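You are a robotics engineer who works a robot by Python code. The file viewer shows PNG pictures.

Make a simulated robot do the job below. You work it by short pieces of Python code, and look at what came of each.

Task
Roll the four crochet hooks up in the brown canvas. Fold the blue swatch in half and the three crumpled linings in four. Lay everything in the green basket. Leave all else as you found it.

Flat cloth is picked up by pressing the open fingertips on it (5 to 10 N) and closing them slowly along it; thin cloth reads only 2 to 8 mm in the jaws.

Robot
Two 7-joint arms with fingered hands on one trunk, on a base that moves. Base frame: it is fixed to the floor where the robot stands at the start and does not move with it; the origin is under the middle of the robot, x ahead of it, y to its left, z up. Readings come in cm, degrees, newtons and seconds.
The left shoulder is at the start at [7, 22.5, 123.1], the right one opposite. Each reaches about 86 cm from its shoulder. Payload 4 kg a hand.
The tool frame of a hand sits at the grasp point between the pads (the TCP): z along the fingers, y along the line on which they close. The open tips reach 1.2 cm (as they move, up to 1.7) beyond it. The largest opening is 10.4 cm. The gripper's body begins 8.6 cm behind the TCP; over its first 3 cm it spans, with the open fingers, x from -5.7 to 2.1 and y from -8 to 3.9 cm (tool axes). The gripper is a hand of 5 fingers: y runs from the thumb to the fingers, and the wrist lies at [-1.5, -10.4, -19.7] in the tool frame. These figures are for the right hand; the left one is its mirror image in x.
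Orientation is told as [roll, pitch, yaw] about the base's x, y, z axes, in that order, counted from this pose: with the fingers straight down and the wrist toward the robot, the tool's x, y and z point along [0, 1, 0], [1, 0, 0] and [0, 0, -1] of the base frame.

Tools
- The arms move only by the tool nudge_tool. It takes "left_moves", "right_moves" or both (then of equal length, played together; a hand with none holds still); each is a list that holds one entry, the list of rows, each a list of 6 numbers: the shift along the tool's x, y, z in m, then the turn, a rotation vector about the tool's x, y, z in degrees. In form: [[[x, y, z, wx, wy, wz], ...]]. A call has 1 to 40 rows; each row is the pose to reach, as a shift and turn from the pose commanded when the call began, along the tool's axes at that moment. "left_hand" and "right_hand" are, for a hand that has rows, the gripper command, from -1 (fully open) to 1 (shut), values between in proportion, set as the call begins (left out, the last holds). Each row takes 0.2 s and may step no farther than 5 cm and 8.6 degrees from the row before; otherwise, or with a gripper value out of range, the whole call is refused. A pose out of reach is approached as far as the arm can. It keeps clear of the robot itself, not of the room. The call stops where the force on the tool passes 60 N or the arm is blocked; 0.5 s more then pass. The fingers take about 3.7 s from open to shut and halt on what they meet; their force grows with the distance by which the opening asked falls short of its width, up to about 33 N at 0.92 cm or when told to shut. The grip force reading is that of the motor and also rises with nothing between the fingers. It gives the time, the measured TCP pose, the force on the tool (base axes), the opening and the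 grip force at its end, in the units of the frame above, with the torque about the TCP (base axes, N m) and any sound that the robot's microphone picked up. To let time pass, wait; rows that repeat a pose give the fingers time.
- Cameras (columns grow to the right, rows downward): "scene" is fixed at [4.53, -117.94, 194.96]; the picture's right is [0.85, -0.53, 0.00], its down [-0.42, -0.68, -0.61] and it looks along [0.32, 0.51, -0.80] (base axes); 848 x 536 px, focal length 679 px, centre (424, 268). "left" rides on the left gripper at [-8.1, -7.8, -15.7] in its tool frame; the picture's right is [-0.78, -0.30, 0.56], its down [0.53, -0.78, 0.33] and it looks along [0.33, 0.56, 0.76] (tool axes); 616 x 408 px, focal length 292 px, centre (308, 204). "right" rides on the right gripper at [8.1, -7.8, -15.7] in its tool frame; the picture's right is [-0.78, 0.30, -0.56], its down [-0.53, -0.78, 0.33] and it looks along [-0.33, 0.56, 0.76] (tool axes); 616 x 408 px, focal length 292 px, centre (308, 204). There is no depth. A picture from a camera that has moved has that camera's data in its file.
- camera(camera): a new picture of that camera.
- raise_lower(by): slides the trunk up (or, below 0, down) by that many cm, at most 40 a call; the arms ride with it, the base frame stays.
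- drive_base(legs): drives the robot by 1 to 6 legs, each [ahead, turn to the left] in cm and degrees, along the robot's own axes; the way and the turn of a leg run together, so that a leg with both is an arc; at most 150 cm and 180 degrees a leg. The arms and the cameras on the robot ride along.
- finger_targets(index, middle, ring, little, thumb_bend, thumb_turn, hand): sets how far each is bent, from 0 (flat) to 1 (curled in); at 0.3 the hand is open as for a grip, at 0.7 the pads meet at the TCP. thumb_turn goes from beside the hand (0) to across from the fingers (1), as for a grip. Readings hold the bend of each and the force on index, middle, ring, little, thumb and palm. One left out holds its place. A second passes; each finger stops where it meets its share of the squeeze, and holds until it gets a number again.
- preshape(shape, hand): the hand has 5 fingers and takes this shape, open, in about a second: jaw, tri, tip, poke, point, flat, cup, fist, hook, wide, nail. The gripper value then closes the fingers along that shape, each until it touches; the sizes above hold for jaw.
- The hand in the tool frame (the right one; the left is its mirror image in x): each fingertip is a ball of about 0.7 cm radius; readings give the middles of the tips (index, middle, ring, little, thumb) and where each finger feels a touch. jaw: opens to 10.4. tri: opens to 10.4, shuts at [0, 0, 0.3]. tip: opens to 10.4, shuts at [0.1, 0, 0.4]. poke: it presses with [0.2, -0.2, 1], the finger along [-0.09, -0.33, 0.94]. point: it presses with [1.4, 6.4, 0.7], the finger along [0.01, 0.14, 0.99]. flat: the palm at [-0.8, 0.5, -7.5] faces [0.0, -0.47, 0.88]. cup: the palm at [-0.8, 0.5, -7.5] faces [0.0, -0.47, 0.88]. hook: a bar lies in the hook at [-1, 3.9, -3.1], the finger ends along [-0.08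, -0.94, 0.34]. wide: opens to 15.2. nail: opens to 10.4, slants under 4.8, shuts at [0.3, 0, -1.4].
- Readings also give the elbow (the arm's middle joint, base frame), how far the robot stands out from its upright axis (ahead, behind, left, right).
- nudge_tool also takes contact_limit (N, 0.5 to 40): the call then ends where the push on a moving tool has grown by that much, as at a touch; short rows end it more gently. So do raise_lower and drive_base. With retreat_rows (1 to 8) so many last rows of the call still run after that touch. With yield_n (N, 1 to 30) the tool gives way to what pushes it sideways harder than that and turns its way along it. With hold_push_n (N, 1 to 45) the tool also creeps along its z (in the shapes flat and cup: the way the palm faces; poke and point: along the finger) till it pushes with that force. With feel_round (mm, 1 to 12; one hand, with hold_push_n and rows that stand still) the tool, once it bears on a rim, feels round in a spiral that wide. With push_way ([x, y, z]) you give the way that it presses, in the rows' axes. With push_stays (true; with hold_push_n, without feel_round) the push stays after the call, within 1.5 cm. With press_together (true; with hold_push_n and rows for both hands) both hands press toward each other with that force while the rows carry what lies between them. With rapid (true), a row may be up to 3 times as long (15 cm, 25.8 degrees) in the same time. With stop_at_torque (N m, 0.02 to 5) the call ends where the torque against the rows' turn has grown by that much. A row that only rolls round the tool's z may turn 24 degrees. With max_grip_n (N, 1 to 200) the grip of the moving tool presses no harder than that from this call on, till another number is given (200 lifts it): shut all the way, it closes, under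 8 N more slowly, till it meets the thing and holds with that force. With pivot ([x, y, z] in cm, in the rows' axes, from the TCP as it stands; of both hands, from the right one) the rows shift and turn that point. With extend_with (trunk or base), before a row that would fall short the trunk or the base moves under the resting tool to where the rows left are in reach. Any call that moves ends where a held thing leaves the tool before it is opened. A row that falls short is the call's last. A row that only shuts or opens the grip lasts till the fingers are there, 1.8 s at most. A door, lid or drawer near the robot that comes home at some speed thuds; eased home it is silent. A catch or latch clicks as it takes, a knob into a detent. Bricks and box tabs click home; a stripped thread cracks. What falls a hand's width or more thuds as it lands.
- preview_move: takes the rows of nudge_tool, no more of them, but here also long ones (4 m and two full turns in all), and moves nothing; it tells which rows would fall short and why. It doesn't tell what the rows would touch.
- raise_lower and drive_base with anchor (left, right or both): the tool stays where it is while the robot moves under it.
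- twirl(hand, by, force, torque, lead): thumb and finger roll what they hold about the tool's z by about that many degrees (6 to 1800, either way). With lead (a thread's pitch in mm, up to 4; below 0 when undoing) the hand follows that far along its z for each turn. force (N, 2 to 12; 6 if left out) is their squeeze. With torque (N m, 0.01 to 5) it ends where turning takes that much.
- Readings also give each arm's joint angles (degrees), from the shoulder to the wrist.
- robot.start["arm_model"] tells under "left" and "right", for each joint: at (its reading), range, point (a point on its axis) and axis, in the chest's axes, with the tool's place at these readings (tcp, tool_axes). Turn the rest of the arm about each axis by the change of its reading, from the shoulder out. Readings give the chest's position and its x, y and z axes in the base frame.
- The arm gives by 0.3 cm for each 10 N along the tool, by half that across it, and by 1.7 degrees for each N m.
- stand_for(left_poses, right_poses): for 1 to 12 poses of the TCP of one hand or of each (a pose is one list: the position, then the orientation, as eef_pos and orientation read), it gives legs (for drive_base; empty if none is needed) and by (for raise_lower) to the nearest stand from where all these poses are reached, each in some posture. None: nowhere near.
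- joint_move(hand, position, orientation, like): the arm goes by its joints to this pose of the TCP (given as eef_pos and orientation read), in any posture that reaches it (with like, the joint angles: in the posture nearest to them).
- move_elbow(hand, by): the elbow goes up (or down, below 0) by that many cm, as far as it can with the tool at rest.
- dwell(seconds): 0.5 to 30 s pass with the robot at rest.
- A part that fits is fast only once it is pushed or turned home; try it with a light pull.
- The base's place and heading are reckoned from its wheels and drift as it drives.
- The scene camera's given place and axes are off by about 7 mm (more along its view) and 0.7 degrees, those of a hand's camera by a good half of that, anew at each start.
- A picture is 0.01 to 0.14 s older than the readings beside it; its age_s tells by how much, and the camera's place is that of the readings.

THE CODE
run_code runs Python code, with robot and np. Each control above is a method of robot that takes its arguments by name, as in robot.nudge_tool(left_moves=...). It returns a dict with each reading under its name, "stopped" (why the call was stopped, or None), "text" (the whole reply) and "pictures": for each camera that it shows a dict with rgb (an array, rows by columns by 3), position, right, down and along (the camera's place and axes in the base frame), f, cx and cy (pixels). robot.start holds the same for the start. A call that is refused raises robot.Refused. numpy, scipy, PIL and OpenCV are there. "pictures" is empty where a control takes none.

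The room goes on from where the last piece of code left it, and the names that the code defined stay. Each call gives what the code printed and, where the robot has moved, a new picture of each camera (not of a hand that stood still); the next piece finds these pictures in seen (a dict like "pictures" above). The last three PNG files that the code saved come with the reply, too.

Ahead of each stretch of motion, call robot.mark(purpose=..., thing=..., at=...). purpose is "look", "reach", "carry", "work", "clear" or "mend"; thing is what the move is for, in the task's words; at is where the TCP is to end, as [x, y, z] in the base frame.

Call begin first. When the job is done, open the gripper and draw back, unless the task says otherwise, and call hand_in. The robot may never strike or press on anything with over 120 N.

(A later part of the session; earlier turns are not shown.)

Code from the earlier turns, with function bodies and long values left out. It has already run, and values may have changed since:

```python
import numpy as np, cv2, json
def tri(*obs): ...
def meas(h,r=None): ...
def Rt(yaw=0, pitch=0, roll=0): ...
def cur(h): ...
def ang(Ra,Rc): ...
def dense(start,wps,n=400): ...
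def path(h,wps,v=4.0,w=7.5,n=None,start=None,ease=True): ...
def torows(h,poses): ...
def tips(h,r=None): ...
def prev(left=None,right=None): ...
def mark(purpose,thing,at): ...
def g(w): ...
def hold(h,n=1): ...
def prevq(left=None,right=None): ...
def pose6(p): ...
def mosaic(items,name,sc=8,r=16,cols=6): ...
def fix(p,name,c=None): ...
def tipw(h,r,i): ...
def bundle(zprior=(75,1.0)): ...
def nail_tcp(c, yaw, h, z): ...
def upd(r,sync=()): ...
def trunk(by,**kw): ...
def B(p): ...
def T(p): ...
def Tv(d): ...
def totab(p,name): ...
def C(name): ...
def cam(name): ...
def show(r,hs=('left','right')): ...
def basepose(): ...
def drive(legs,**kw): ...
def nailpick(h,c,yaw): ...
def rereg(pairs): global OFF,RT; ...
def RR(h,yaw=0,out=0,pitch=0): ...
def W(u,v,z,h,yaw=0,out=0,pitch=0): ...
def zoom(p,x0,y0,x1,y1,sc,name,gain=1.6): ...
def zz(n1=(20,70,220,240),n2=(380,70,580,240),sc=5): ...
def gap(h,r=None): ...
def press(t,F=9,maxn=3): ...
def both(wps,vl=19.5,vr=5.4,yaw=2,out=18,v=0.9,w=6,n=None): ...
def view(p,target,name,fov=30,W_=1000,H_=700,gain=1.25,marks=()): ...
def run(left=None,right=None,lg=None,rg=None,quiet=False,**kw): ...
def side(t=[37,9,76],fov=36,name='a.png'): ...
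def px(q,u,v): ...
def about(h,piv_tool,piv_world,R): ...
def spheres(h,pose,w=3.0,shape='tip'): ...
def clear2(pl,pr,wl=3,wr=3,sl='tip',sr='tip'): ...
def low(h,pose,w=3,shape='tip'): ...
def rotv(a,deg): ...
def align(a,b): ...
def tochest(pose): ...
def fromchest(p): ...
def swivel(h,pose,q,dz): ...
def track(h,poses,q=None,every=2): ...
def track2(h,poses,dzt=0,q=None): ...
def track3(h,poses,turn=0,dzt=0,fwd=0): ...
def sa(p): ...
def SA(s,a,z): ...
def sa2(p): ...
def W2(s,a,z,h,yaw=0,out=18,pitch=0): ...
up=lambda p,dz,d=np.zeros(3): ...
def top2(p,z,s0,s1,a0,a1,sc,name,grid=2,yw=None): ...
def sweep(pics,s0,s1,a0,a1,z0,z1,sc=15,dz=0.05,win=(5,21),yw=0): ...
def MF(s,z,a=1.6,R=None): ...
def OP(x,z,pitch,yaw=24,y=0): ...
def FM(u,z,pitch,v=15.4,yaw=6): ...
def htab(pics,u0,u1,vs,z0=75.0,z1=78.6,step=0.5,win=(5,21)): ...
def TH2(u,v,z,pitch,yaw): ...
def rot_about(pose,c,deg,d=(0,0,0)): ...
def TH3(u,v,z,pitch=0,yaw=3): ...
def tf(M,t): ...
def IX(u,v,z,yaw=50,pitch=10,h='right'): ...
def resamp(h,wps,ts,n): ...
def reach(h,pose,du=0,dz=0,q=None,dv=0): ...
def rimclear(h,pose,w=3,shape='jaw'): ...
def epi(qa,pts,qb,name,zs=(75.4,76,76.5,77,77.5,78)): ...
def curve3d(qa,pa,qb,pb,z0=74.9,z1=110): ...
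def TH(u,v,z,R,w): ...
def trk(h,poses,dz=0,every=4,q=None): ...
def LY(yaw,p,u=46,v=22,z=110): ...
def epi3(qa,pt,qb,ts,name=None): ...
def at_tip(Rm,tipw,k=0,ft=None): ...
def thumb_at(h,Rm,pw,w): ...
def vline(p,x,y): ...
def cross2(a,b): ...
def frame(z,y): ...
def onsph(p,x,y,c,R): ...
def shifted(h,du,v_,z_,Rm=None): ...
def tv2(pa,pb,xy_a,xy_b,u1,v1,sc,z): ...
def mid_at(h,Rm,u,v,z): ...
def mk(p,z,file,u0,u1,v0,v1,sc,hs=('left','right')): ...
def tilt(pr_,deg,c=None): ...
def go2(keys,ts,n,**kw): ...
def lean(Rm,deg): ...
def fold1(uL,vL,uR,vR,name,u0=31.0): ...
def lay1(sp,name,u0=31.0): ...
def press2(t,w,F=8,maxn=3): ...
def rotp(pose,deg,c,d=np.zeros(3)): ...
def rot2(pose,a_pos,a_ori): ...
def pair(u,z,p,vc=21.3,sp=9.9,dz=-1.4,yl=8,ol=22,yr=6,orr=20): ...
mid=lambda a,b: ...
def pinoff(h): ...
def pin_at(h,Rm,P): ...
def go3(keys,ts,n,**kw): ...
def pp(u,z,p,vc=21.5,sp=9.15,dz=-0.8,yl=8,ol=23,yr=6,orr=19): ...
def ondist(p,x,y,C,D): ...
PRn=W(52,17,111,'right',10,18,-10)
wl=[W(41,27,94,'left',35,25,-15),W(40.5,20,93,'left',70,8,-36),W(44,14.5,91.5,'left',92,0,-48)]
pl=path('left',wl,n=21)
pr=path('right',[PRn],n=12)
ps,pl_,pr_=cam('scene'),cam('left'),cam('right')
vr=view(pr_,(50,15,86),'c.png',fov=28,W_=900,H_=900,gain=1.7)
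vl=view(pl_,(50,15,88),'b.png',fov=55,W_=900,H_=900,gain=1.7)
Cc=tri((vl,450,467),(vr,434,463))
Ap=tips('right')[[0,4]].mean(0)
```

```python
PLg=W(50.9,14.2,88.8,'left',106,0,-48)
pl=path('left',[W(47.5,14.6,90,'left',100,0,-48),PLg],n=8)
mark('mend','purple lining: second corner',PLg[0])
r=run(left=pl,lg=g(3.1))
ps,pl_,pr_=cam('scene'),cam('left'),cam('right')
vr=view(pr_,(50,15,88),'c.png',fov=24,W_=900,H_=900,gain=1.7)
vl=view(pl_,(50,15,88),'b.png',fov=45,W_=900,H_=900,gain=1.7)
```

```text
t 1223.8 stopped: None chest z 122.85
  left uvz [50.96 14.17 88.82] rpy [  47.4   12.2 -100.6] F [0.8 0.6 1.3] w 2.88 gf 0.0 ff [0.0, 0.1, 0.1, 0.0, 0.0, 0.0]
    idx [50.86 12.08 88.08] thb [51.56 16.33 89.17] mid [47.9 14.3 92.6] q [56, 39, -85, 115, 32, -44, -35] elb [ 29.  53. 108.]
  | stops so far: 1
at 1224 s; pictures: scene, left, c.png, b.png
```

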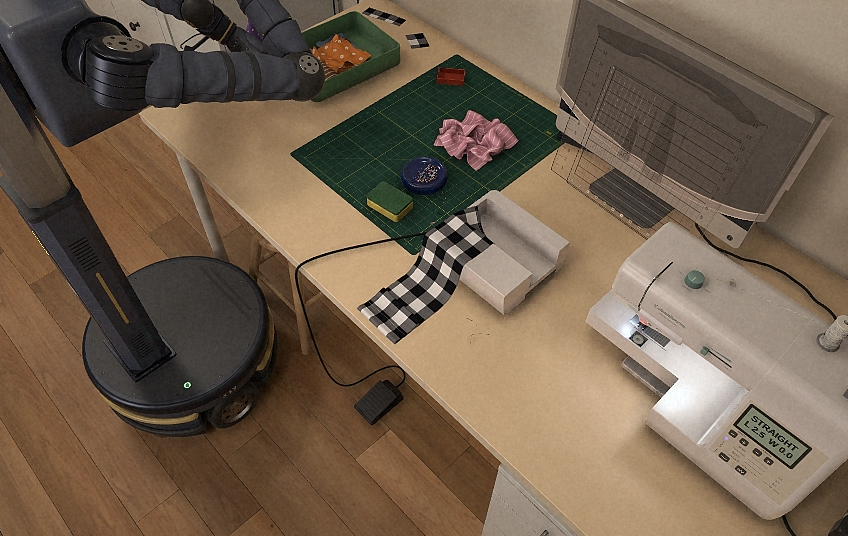

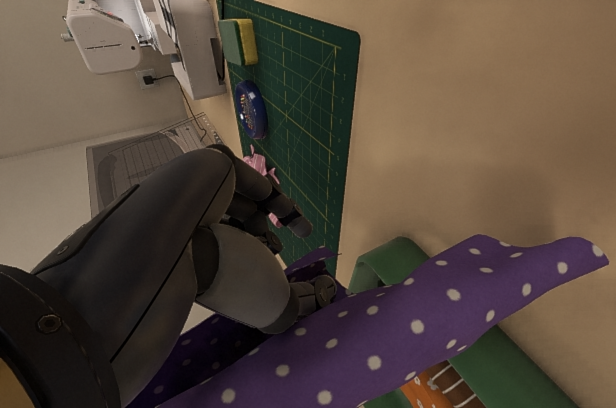

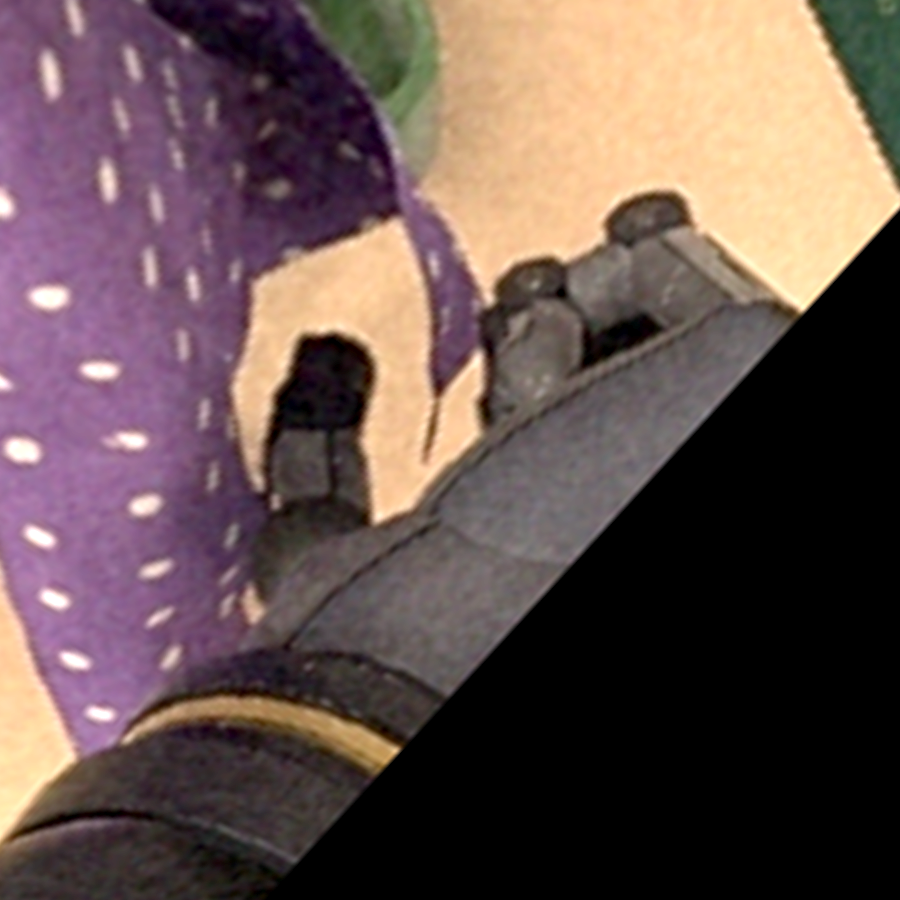

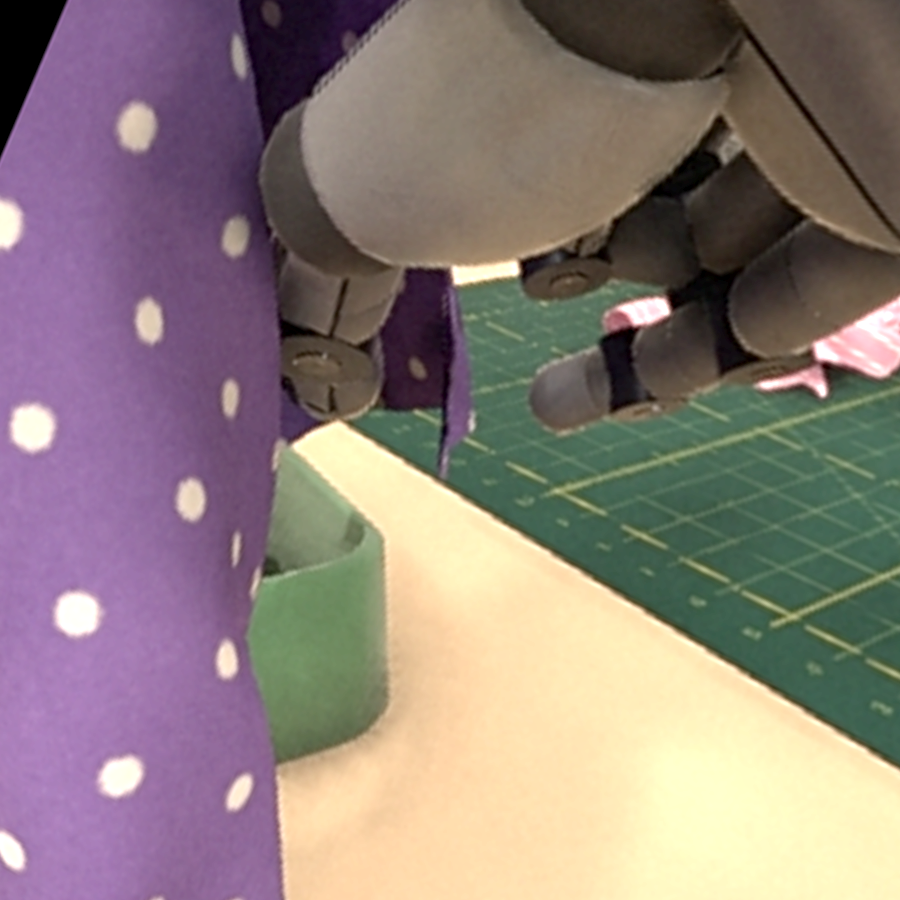

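```python
PLg=W(51.2,14.1,88.8,'left',106,0,-48)
r=run(left=[PLg]*9,lg=1,max_grip_n=16)
print(r['left_fingertips'])
print(np.linalg.norm(tips('left')[[0,4]].mean(0)-tips('right')[[0,4]].mean(0)))
for z in (103,106):
    a=W(31,28,z,'left',90,0,0);b=W(54,28,z,'right',90,0,0);print(reach('left',a),reach('right',b),clear2(a,b,0,0))
    a=W(31,28,z,'left',90,0,-20);b=W(54,28,z,'right',90,0,-20);print(reach('left',a),reach('right',b),clear2(a,b,0,0))
    a=W(31,28,z,'left',90,0,15);b=W(54,28,z,'right',80,0,-10);print(reach('left',a),reach('right',b),clear2(a,b,0,0))
pl_=cam('left');vl=view(pl_,(50,15,88),'b.png',fov=45,W_=900,H_=900,gain=1.7)
```

```text
t 1227.9 stopped: None chest z 122.85
  left uvz [51.23 14.11 88.89] rpy [  47.4   12.2 -100.6] F [0.6 0.8 0.9] w 0.0 gf 16.3 ff [0.0, 0.0, 0.1, 0.0, 0.0, 0.0]
    idx [51.39 13.72 88.46] thb [51.71 14.93 88.9 ] mid [47.8 14.2 93.1] q [57, 38, -85, 115, 32, -44, -35] elb [ 29.  53. 108.]
  | stops so far: 1
[[-0.1, 0.43, 0.4], [0.76, -0.39, -5.36], [2.54, -0.7, -6.09], [3.67, -0.79, -6.61], [0.08, -0.88, 0.35]]
22.02642801831266
([73, 75, -72, 140, 107, -62, -31], 0.0, [17.0, 54.0, -3.0]) ([75, 0, -66, 68, 83, -72, -27], 0.0, [39.0, -20.0, -8.0]) (10.4, [35.0, 26.0, 111.0])
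([69, 80, -69, 141, 103, -54, -44], 4.0, [15.0, 55.0, -2.0]) ([78, 6, -76, 86, 67, -61, -16], 0.0, [39.0, -24.0, -7.0]) (6.4, [33.0, 26.0, 112.0])
([73, 68, -74, 130, 117, -70, -31], 0.0, [20.0, 53.0, -3.0]) ([75, 4, -72, 82, 68, -65, -8], 0.0, [39.0, -23.0, -8.0]) (5.5, [37.0, 28.0, 111.0])
([77, 74, -68, 139, 112, -66, -29], 0.0, [18.0, 54.0, -2.0]) ([78, -1, -64, 68, 84, -75, -26], 0.0, [39.0, -20.0, -6.0]) (10.4, [35.0, 26.0, 114.0])
([71, 78, -63, 141, 107, -60, -41], 3.9, [15.0, 54.0, -2.0]) ([80, 5, -73, 86, 68, -65, -17], 0.0, [40.0, -23.0, -5.0]) (6.4, [33.0, 26.0, 115.0])
([77, 68, -71, 130, 121, -73, -29], 0.0, [21.0, 52.0, -3.0]) ([78, 4, -69, 82, 69, -68, -8], 0.0, [39.0, -23.0, -6.0]) (5.5, [37.0, 28.0, 114.0])
at 1228 s; pictures: scene, left, b.png
```

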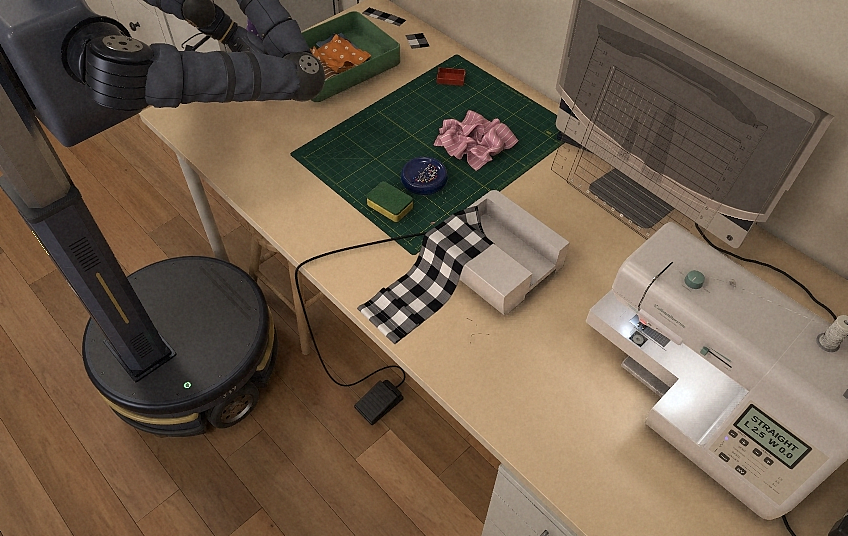

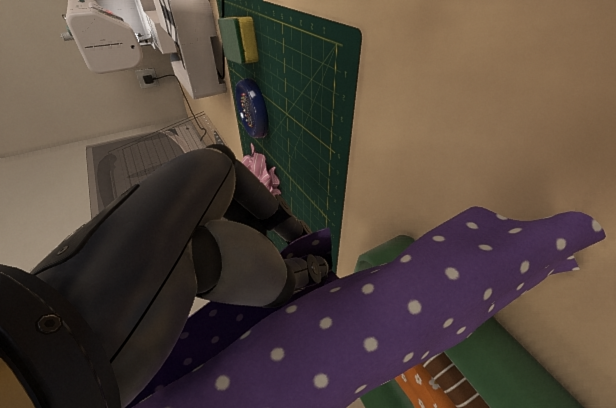

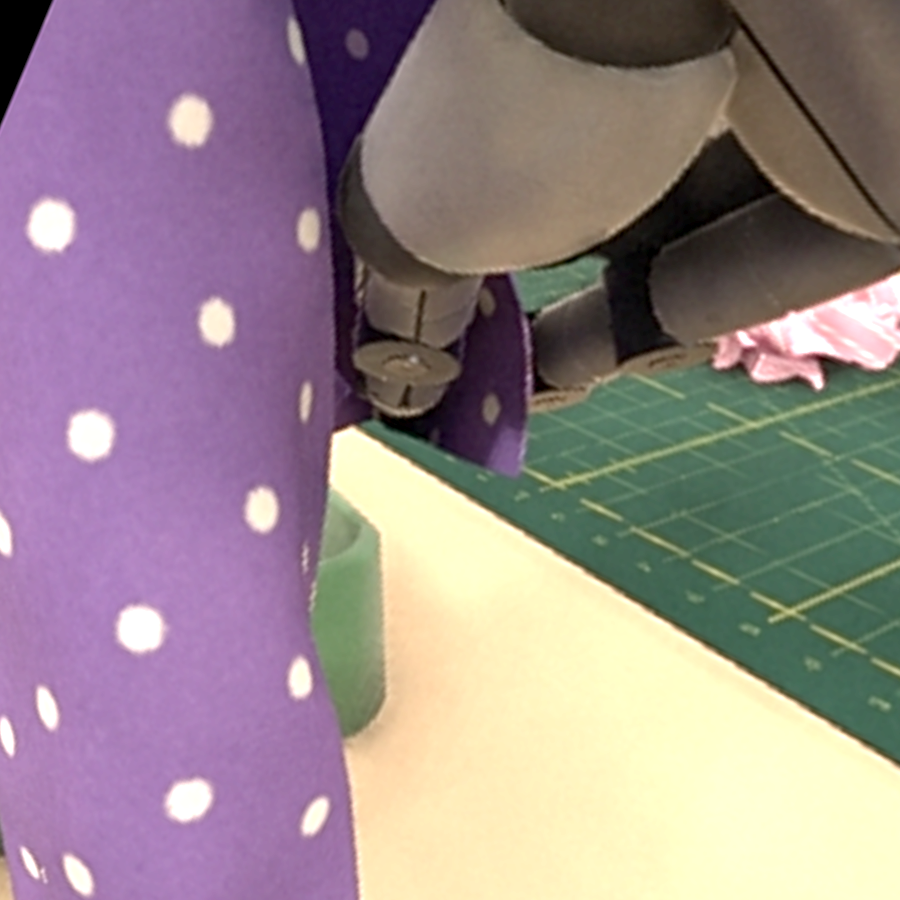

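```python
wl=[W(43,15,92.5,'left',100,0,-34),W(35.5,21,99.5,'left',93,0,-8),W(31.3,27.5,104,'left',90,0,10)]
wr=[W(53,20,108.5,'right',35,14,-10),W(53.5,24,106,'right',65,6,-8),W(53.8,27.5,104,'right',85,0,-5)]
ts=[0,0.33,0.68,1];pl=resamp('left',[cur('left')]+wl,ts,22);pr=resamp('right',[cur('right')]+wr,ts,22)
print(min(clear2(a,b,0.3,0.3)[0] for a,b in zip(pl,pr)),max(np.linalg.norm(a[0]-b[0]) for a,b in zip(pl,pr)))
trk('left',pl,every=7);trk('right',pr,every=7)
mark('mend','purple lining: spread it by two corners',wr[-1][0])
r=run(left=pl,right=pr)
ps,pl_,pr_=cam('scene'),cam('left'),cam('right')
vs=view(ps,(42,27,88),'a.png',fov=16,W_=900,H_=900,gain=1.5)
vr=view(pr_,(42,27,88),'c.png',fov=80,W_=900,H_=900,gain=1.5)
vl=view(pl_,(40,27,88),'b.png',fov=70,W_=900,H_=900,gain=1.5)
```

```text
4.8 22.5
0 [ 57  39 -85 116  34 -44 -34] err 0.0 elb(chest) [ 30.  42. -15.] wr [ 39.  12. -17.]
7 [ 58  44 -81 129  45 -53 -24] err 0.0 elb(chest) [ 29.  44. -13.] wr [ 34.  13. -12.]
14 [ 68  58 -72 136  89 -61 -23] err 0.0 elb(chest) [25. 50. -7.] wr [35. 20. -3.]
21 [ 70  68 -67 133 114 -70 -29] err 0.0 elb(chest) [20. 53. -4.] wr [36. 26.  0.]
0 [ 67  17 -57 116  37 -93  69] err 0.0 elb(chest) [ 37. -30. -12.] wr [39. -4.  4.]
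7 [ 69  16 -59 106  49 -80  44] err 0.0 elb(chest) [ 37. -30. -11.] wr [44. -3.  3.]
14 [ 73   9 -64  89  65 -72   6] err 0.0 elb(chest) [ 39. -26.  -9.] wr [49.  1.  2.]
21 [ 74   2 -65  77  74 -71 -17] err 0.0 elb(chest) [ 39. -22.  -8.] wr [52.  5.  1.]
t 1233.4 stopped: None chest z 122.96
  left uvz [ 31.14  27.43 103.89] rpy [ -9.2   0.1 -90. ] F [2.4 0.2 0.2] w 0.0 gf 16.2 ff [0.0, 0.1, 0.1, 0.1, 0.0, 0.0]
    idx [ 30.98  27.   103.51] thb [ 31.16  28.31 103.53] mid [ 32.9  27.6 109.6] q [68, 68, -65, 134, 112, -70, -28] elb [ 19.  64. 119.]
  right uvz [ 53.82  27.57 103.94] rpy [-4.8 -0.3 84.9] F [-1.1 -0.8  2.5] w 0.0 gf 16.2 ff [0.0, 0.1, 0.0, 0.1, 0.0, 0.1]
    idx [ 53.67  27.95 103.53] thb [ 53.97  26.79 103.64] mid [ 54.3  27.4 109.9] q [74, 2, -65, 76, 73, -72, -18] elb [ 40. -10. 114.]
  | stops so far: 1
at 1234 s; pictures: scene, right, left, a.png, c.png, b.png
```

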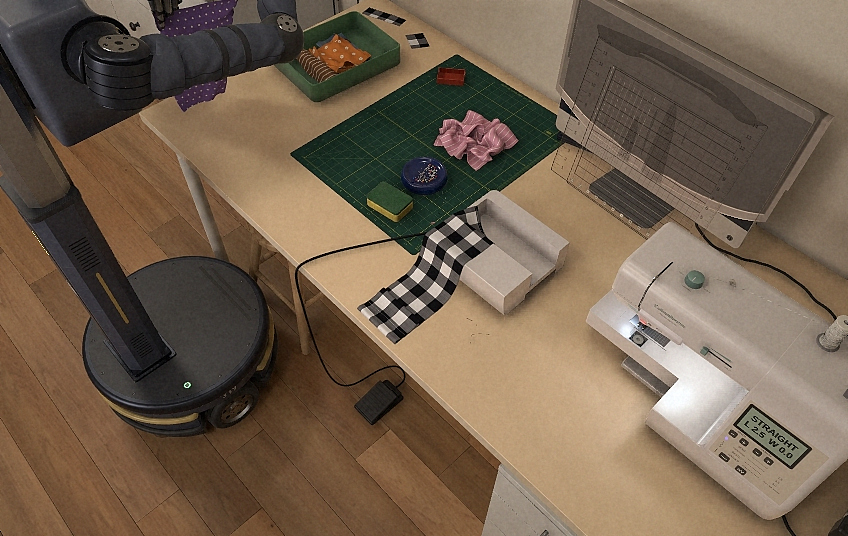

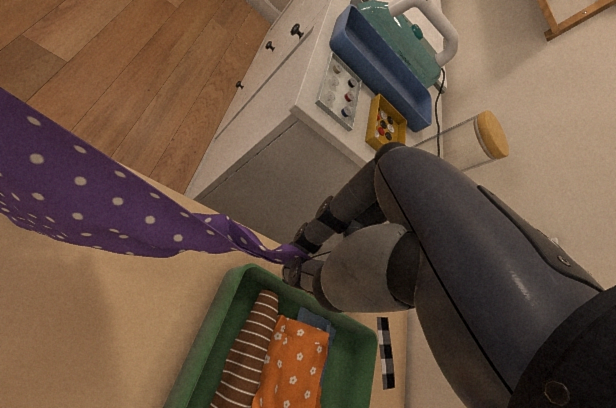

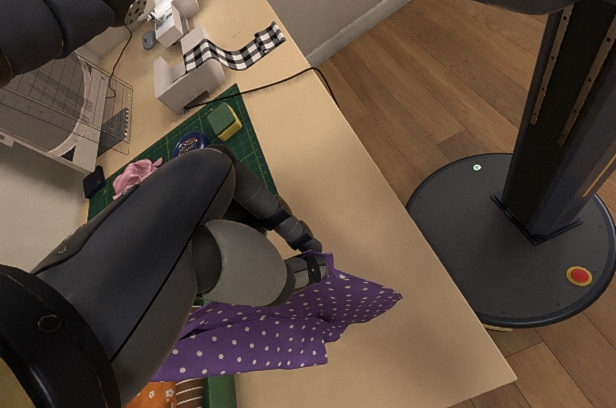

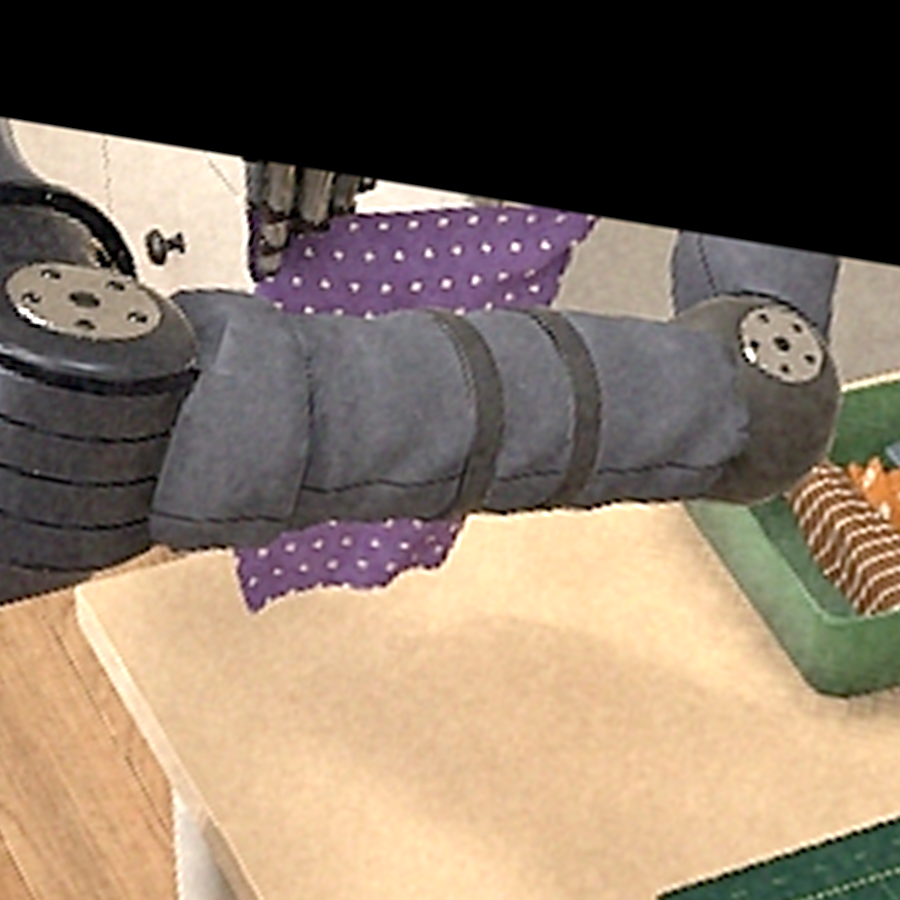

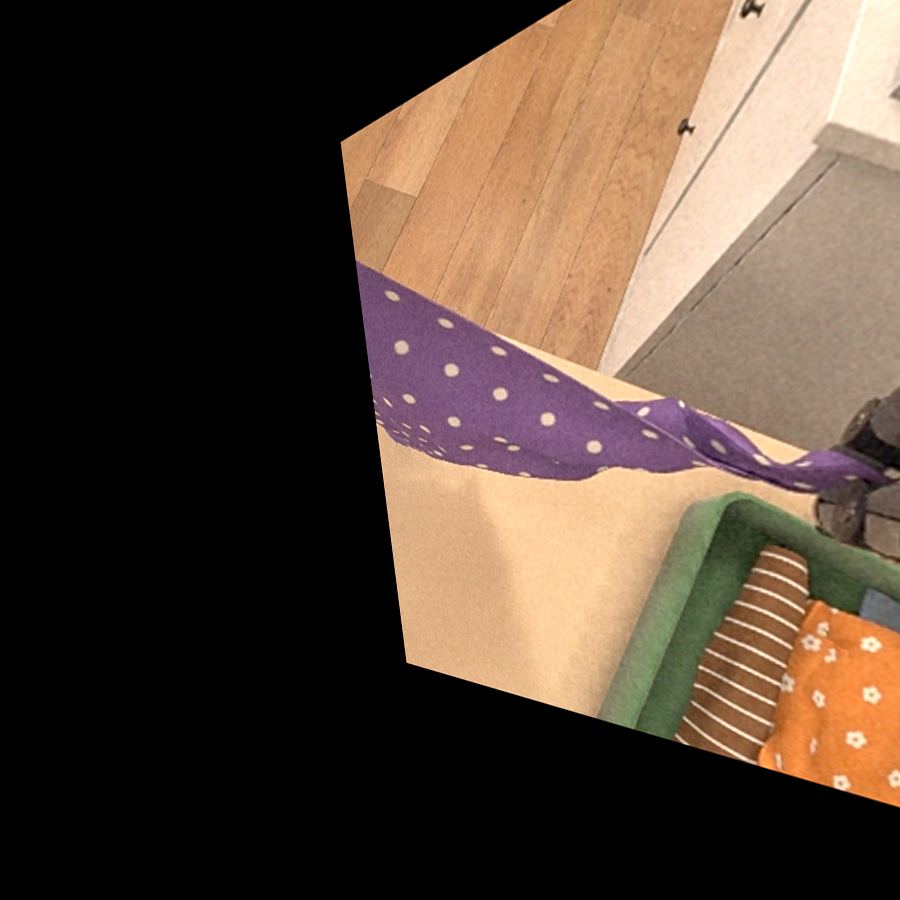

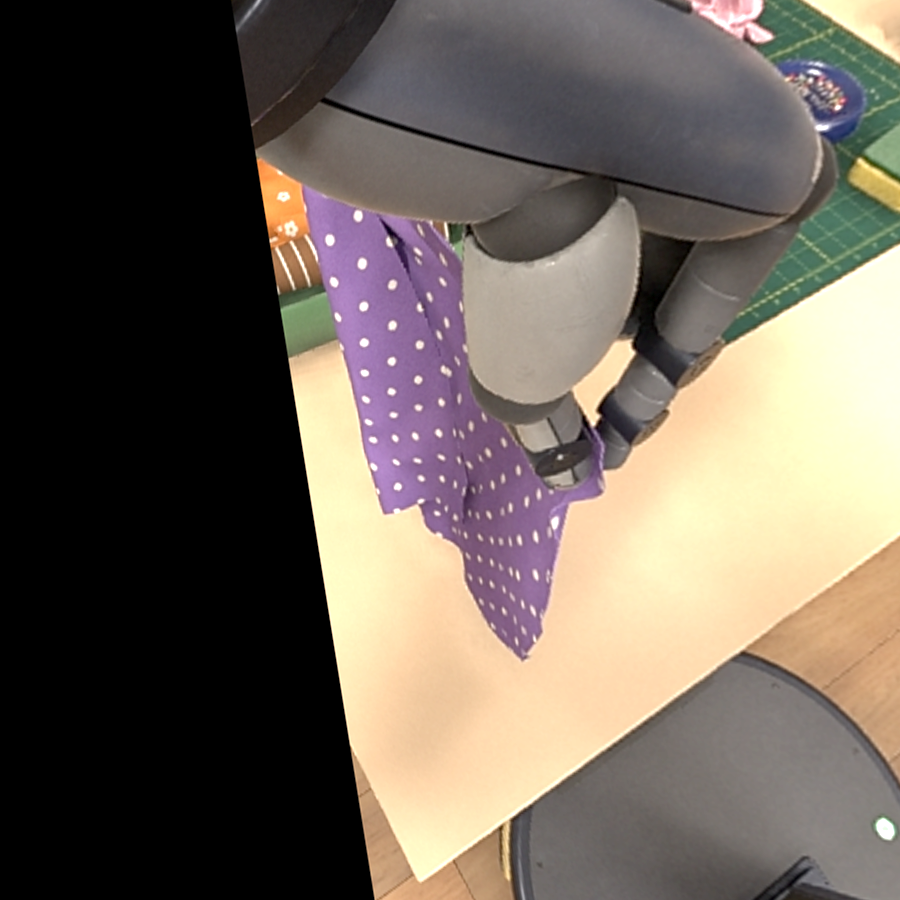

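```python
for y in (10,0,-10,-20):
    for o,p in ((20,0),(25,-15),(35,-15)):
        b=W(53.8,26,104,'right',y,o,p);print(y,o,p,reach('right',b),clear2(W(31.3,26,104,'left',90,0,10),b,0,0))
```

```text
10 20 0 ([64, 5, -63, 96, 36, -85, 72], 0.0, [37.0, -23.0, -13.0]) (4.3, [36.0, 34.0, 120.0])
10 25 -15 ([55, 6, -61, 105, 17, -79, 71], 0.0, [34.0, -24.0, -18.0]) (2.1, [35.0, 32.0, 117.0])
10 35 -15 ([48, 9, -56, 107, 19, -70, 70], 0.0, [32.0, -26.0, -21.0]) (4.4, [37.0, 27.0, 114.0])
0 20 0 ([64, 2, -63, 96, 29, -92, 82], 0.0, [37.0, -22.0, -14.0]) (3.6, [36.0, 36.0, 123.0])
0 25 -15 ([52, 3, -61, 106, 8, -85, 79], 0.0, [34.0, -23.0, -20.0]) (1.1, [36.0, 34.0, 120.0])
0 35 -15 ([45, 5, -56, 109, 7, -75, 78], 0.0, [31.0, -24.0, -23.0]) (3.2, [37.0, 29.0, 115.0])
-10 20 0 ([63, -2, -63, 96, 23, -99, 90], 0.0, [37.0, -20.0, -14.0]) (3.1, [36.0, 36.0, 123.0])
-10 25 -15 ([50, -1, -62, 105, -1, -92, 86], 0.0, [33.0, -20.0, -20.0]) (0.0, [36.0, 34.0, 120.0])
-10 35 -15 ([42, 1, -57, 109, -4, -81, 85], 0.0, [30.0, -22.0, -24.0]) (2.0, [35.0, 32.0, 117.0])
-20 20 0 ([62, -5, -63, 93, 17, -105, 96], 0.0, [36.0, -18.0, -14.0]) (3.1, [36.0, 36.0, 123.0])
-20 25 -15 ([48, -5, -62, 103, -9, -98, 92], 0.0, [32.0, -18.0, -21.0]) (-0.5, [36.0, 34.0, 120.0])
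-20 35 -15 ([39, -3, -58, 107, -15, -87, 91], 0.0, [29.0, -19.0, -25.0]) (-0.1, [36.0, 24.0, 111.0])
at 1234 s; pictures: none, as the robot has not moved
```

```python
b=W(53.9,27.5,104,'right',-10,20,4)
pr=path('right',[W(53.9,27.5,104,'right',40,12,0),b],n=17)
print(min(clear2(cur('left'),q,0.3,0.3)[0] for q in pr));trk('right',pr,every=8)
r=run(right=pr)
ps,pl_,pr_=cam('scene'),cam('left'),cam('right')
vs=view(ps,(42,27,88),'a.png',fov=16,W_=900,H_=900,gain=1.5)
vr=view(pr_,(50,27,90),'c.png',fov=70,W_=900,H_=900,gain=1.5)
vl=view(pl_,(42,27,88),'b.png',fov=60,W_=900,H_=900,gain=1.5)
```

```text
4.0
0 [ 73   2 -65  77  73 -71 -15] err 0.0 elb(chest) [ 39. -22.  -9.] wr [52.  5.  1.]
8 [ 70   4 -64  87  51 -76  44] err 0.0 elb(chest) [ 38. -23. -11.] wr [48.  5. -0.]
16 [ 67  -3 -65  90  30 -97  92] err 0.0 elb(chest) [ 38. -19. -12.] wr [43.  9. -0.]
t 1240.5 stopped: None chest z 122.97
  right uvz [ 53.87  27.57 103.87] rpy [19.1  3.9 -9.9] F [-0.9 -0.8 -1.4] w 0.0 gf 16.4 ff [0.0, 0.0, 0.1, 0.0, 0.1, 0.0]
    idx [ 54.27  27.84 103.55] thb [ 53.14  27.53 103.44] mid [ 53.6  24.7 109.2] q [71, -2, -70, 90, 35, -94, 96] elb [ 40.  -8. 113.]
  | stops so far: 1
at 1241 s; pictures: scene, right, a.png, c.png, b.png
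```

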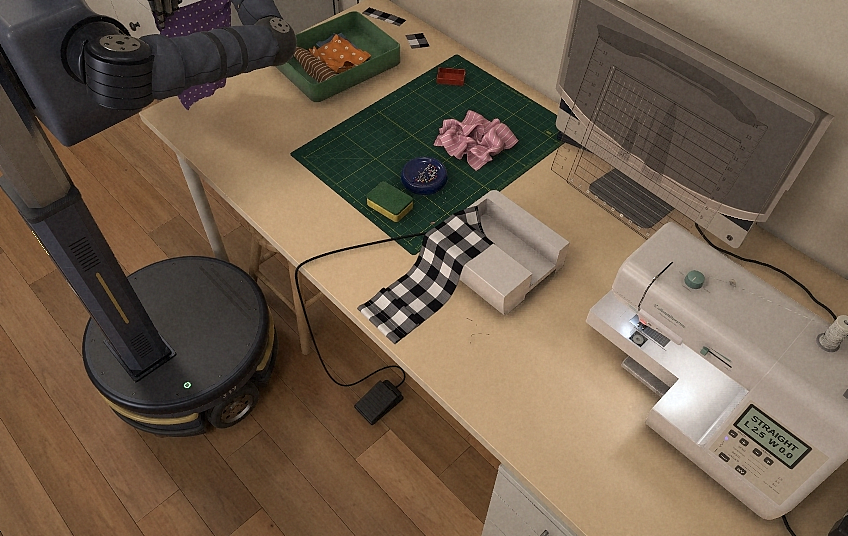

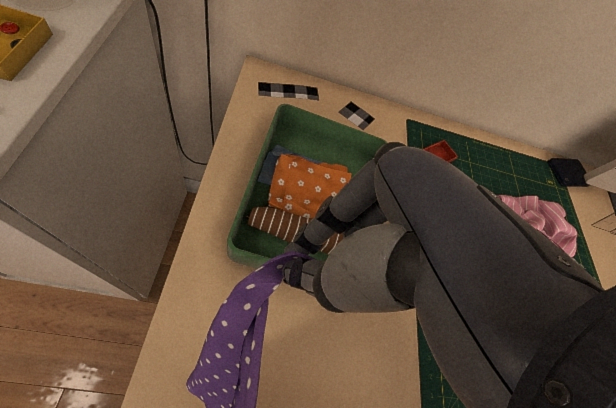

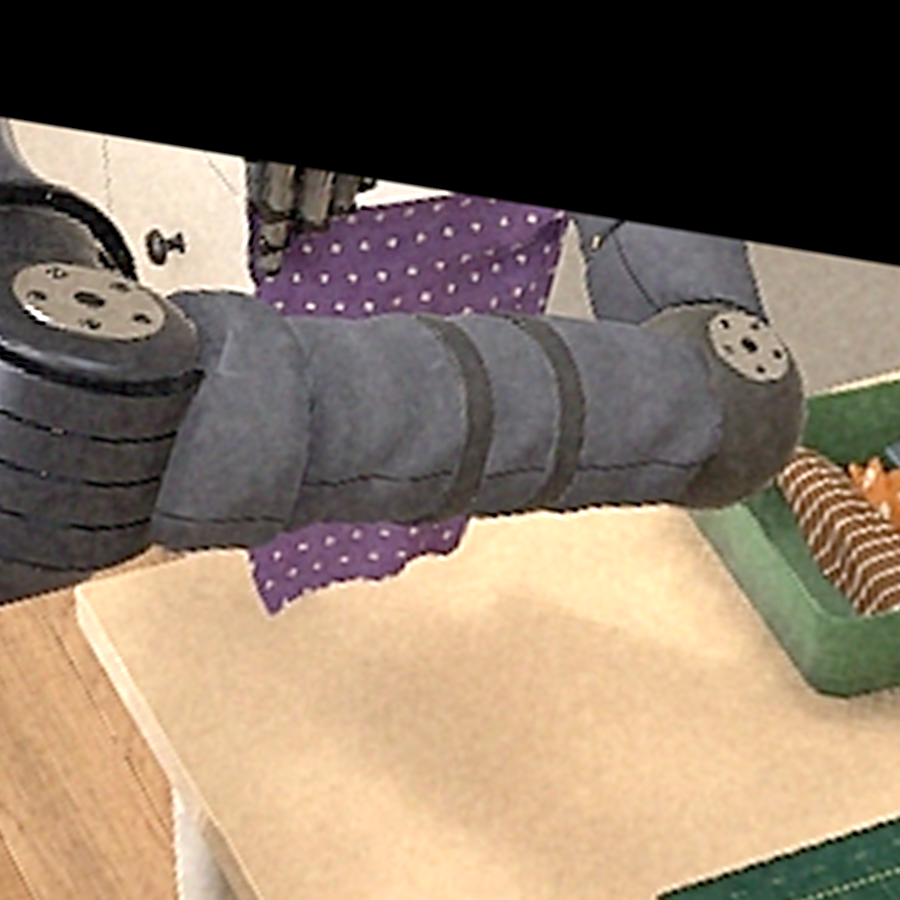

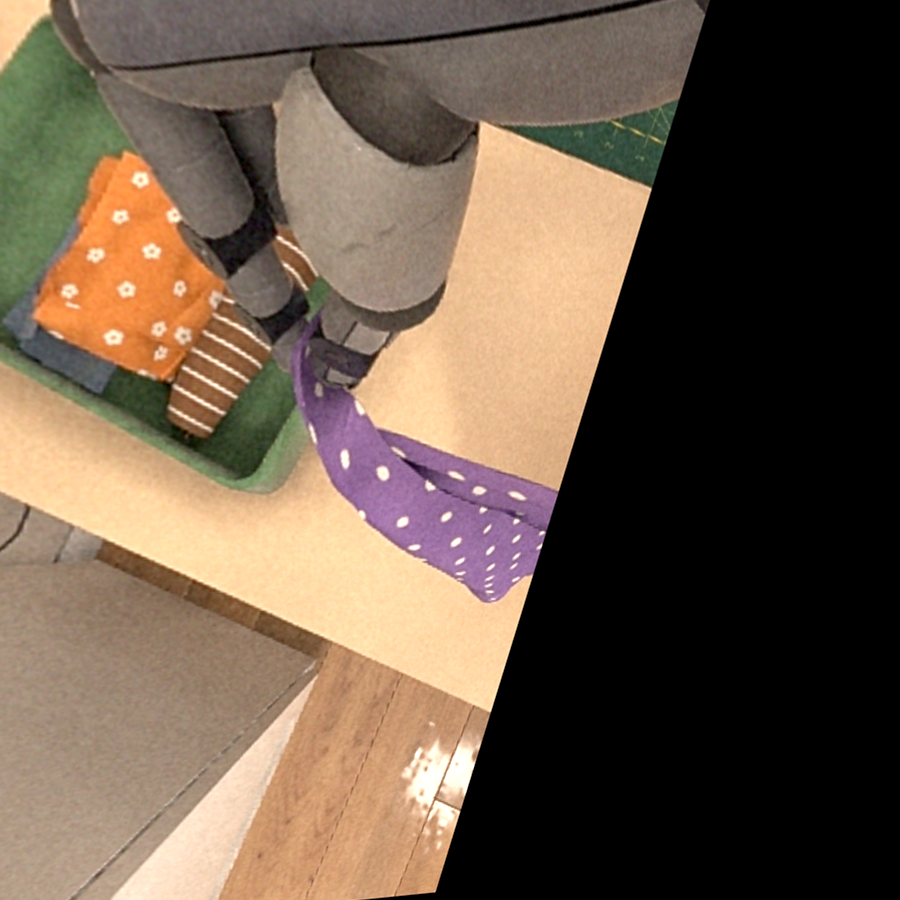

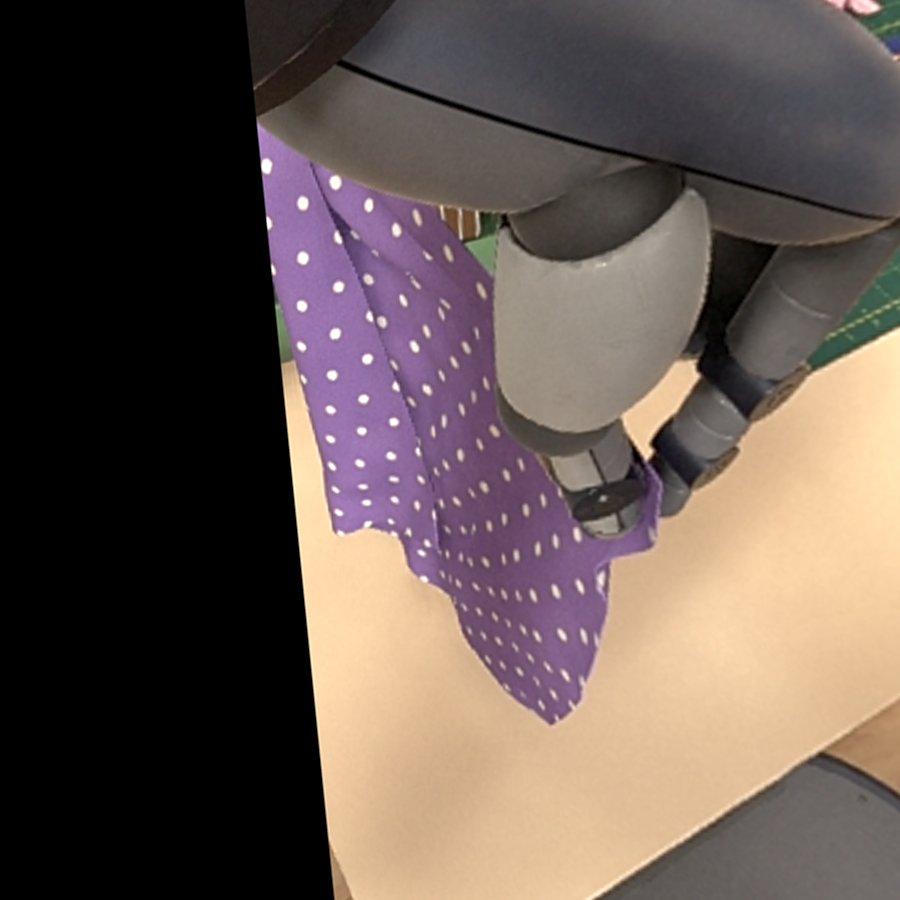

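```python
K=[(27,101.6),(23,99),(16,92.3),(8.5,84.3),(3.5,79),(1.8,77.2)];ts=[0,0.09,0.22,0.46,0.72,0.92,1]
wl=[cur('left')]+[W(31.3,v,z,'left',90,0,10-8*t) for (v,z),t in zip(K,ts[1:])]
wr=[cur('right')]+[W(53.8,v,z,'right',-10,20-8*t,4-4*t) for (v,z),t in zip(K,ts[1:])]
pl=resamp('left',wl,ts,28);pr=resamp('right',wr,ts,28)
print(min(clear2(a,b,0.3,0.3)[0] for a,b in zip(pl,pr)),min(rimclear('right',p,0.5,'tip') for p in pr));trk('left',pl,every=7);trk('right',pr,every=7)
```

```text
4.2 4.9
0 [ 68  68 -66 133 112 -70 -29] err 0.0 elb(chest) [20. 53. -4.] wr [36. 26. -0.]
7 [ 64  59 -72 134  97 -63 -21] err 0.0 elb(chest) [24. 50. -8.] wr [35. 21. -5.]
14 [ 56  41 -82 127  73 -57 -10] err 0.0 elb(chest) [ 29.  43. -14.] wr [ 34.  12. -14.]
21 [ 48  26 -88 113  56 -52  -7] err 0.0 elb(chest) [ 30.  35. -20.] wr [ 33.   4. -22.]
27 [ 45  19 -91 104  51 -49  -7] err 0.0 elb(chest) [ 30.  31. -23.] wr [ 33.   1. -26.]
0 [ 71  -1 -70  90  34 -94  96] err 0.0 elb(chest) [ 38. -20. -10.] wr [43.  9. -1.]
7 [ 66   7 -73  98  32 -92  96] err 0.0 elb(chest) [ 37. -25. -13.] wr [43.  5. -6.]
14 [ 57  22 -78 104  25 -82  95] err 0.0 elb(chest) [ 34. -33. -16.] wr [ 42.  -3. -14.]
21 [ 50  33 -82 103  18 -69  95] err 0.0 elb(chest) [ 29. -39. -18.] wr [ 42. -10. -23.]
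27 [ 47  36 -83 100  14 -63  95] err 0.0 elb(chest) [ 28. -40. -19.] wr [ 41. -14. -27.]
at 1241 s; pictures: none, as the robot has not moved
```

```python
mark('mend','purple lining: lay it out flat',wr[-1][0])
r=run(left=pl,right=pr)
ps,pl_,pr_=cam('scene'),cam('left'),cam('right')
mk(ps,75.4,'a.png',22,62,-6,36,22)
mk(pl_,75.4,'b.png',22,62,-6,36,22)
mk(pr_,75.4,'c.png',22,62,-6,36,22)
```

```text
t 1247.4 stopped: None chest z 122.8
  left uvz [31.57  1.87 77.14] rpy [ -1.6   0.3 -90. ] F [0.4 1.  0.9] w 0.0 gf 15.8 ff [0.0, 0.0, 0.1, 0.1, 0.1, 0.0]
    idx [31.46  1.44 76.74] thb [31.64  2.75 76.79] mid [32.6  2.  83.1] q [46, 19, -91, 104, 51, -50, -7] elb [ 30.  43. 101.]
  right uvz [53.77  1.74 77.15] rpy [11.8  0.  -9.8] F [-0.8  0.4  0.7] w 0.0 gf 16.4 ff [0.0, 0.0, 0.1, 0.0, 0.0, 0.0]
    idx [54.18  1.97 76.81] thb [53.05  1.64 76.7 ] mid [53.3 -0.3 82.8] q [48, 36, -84, 100, 14, -63, 95] elb [ 30. -29. 104.]
  | stops so far: 1
at 1248 s; pictures: scene, right, left, a.png, b.png, c.png
```

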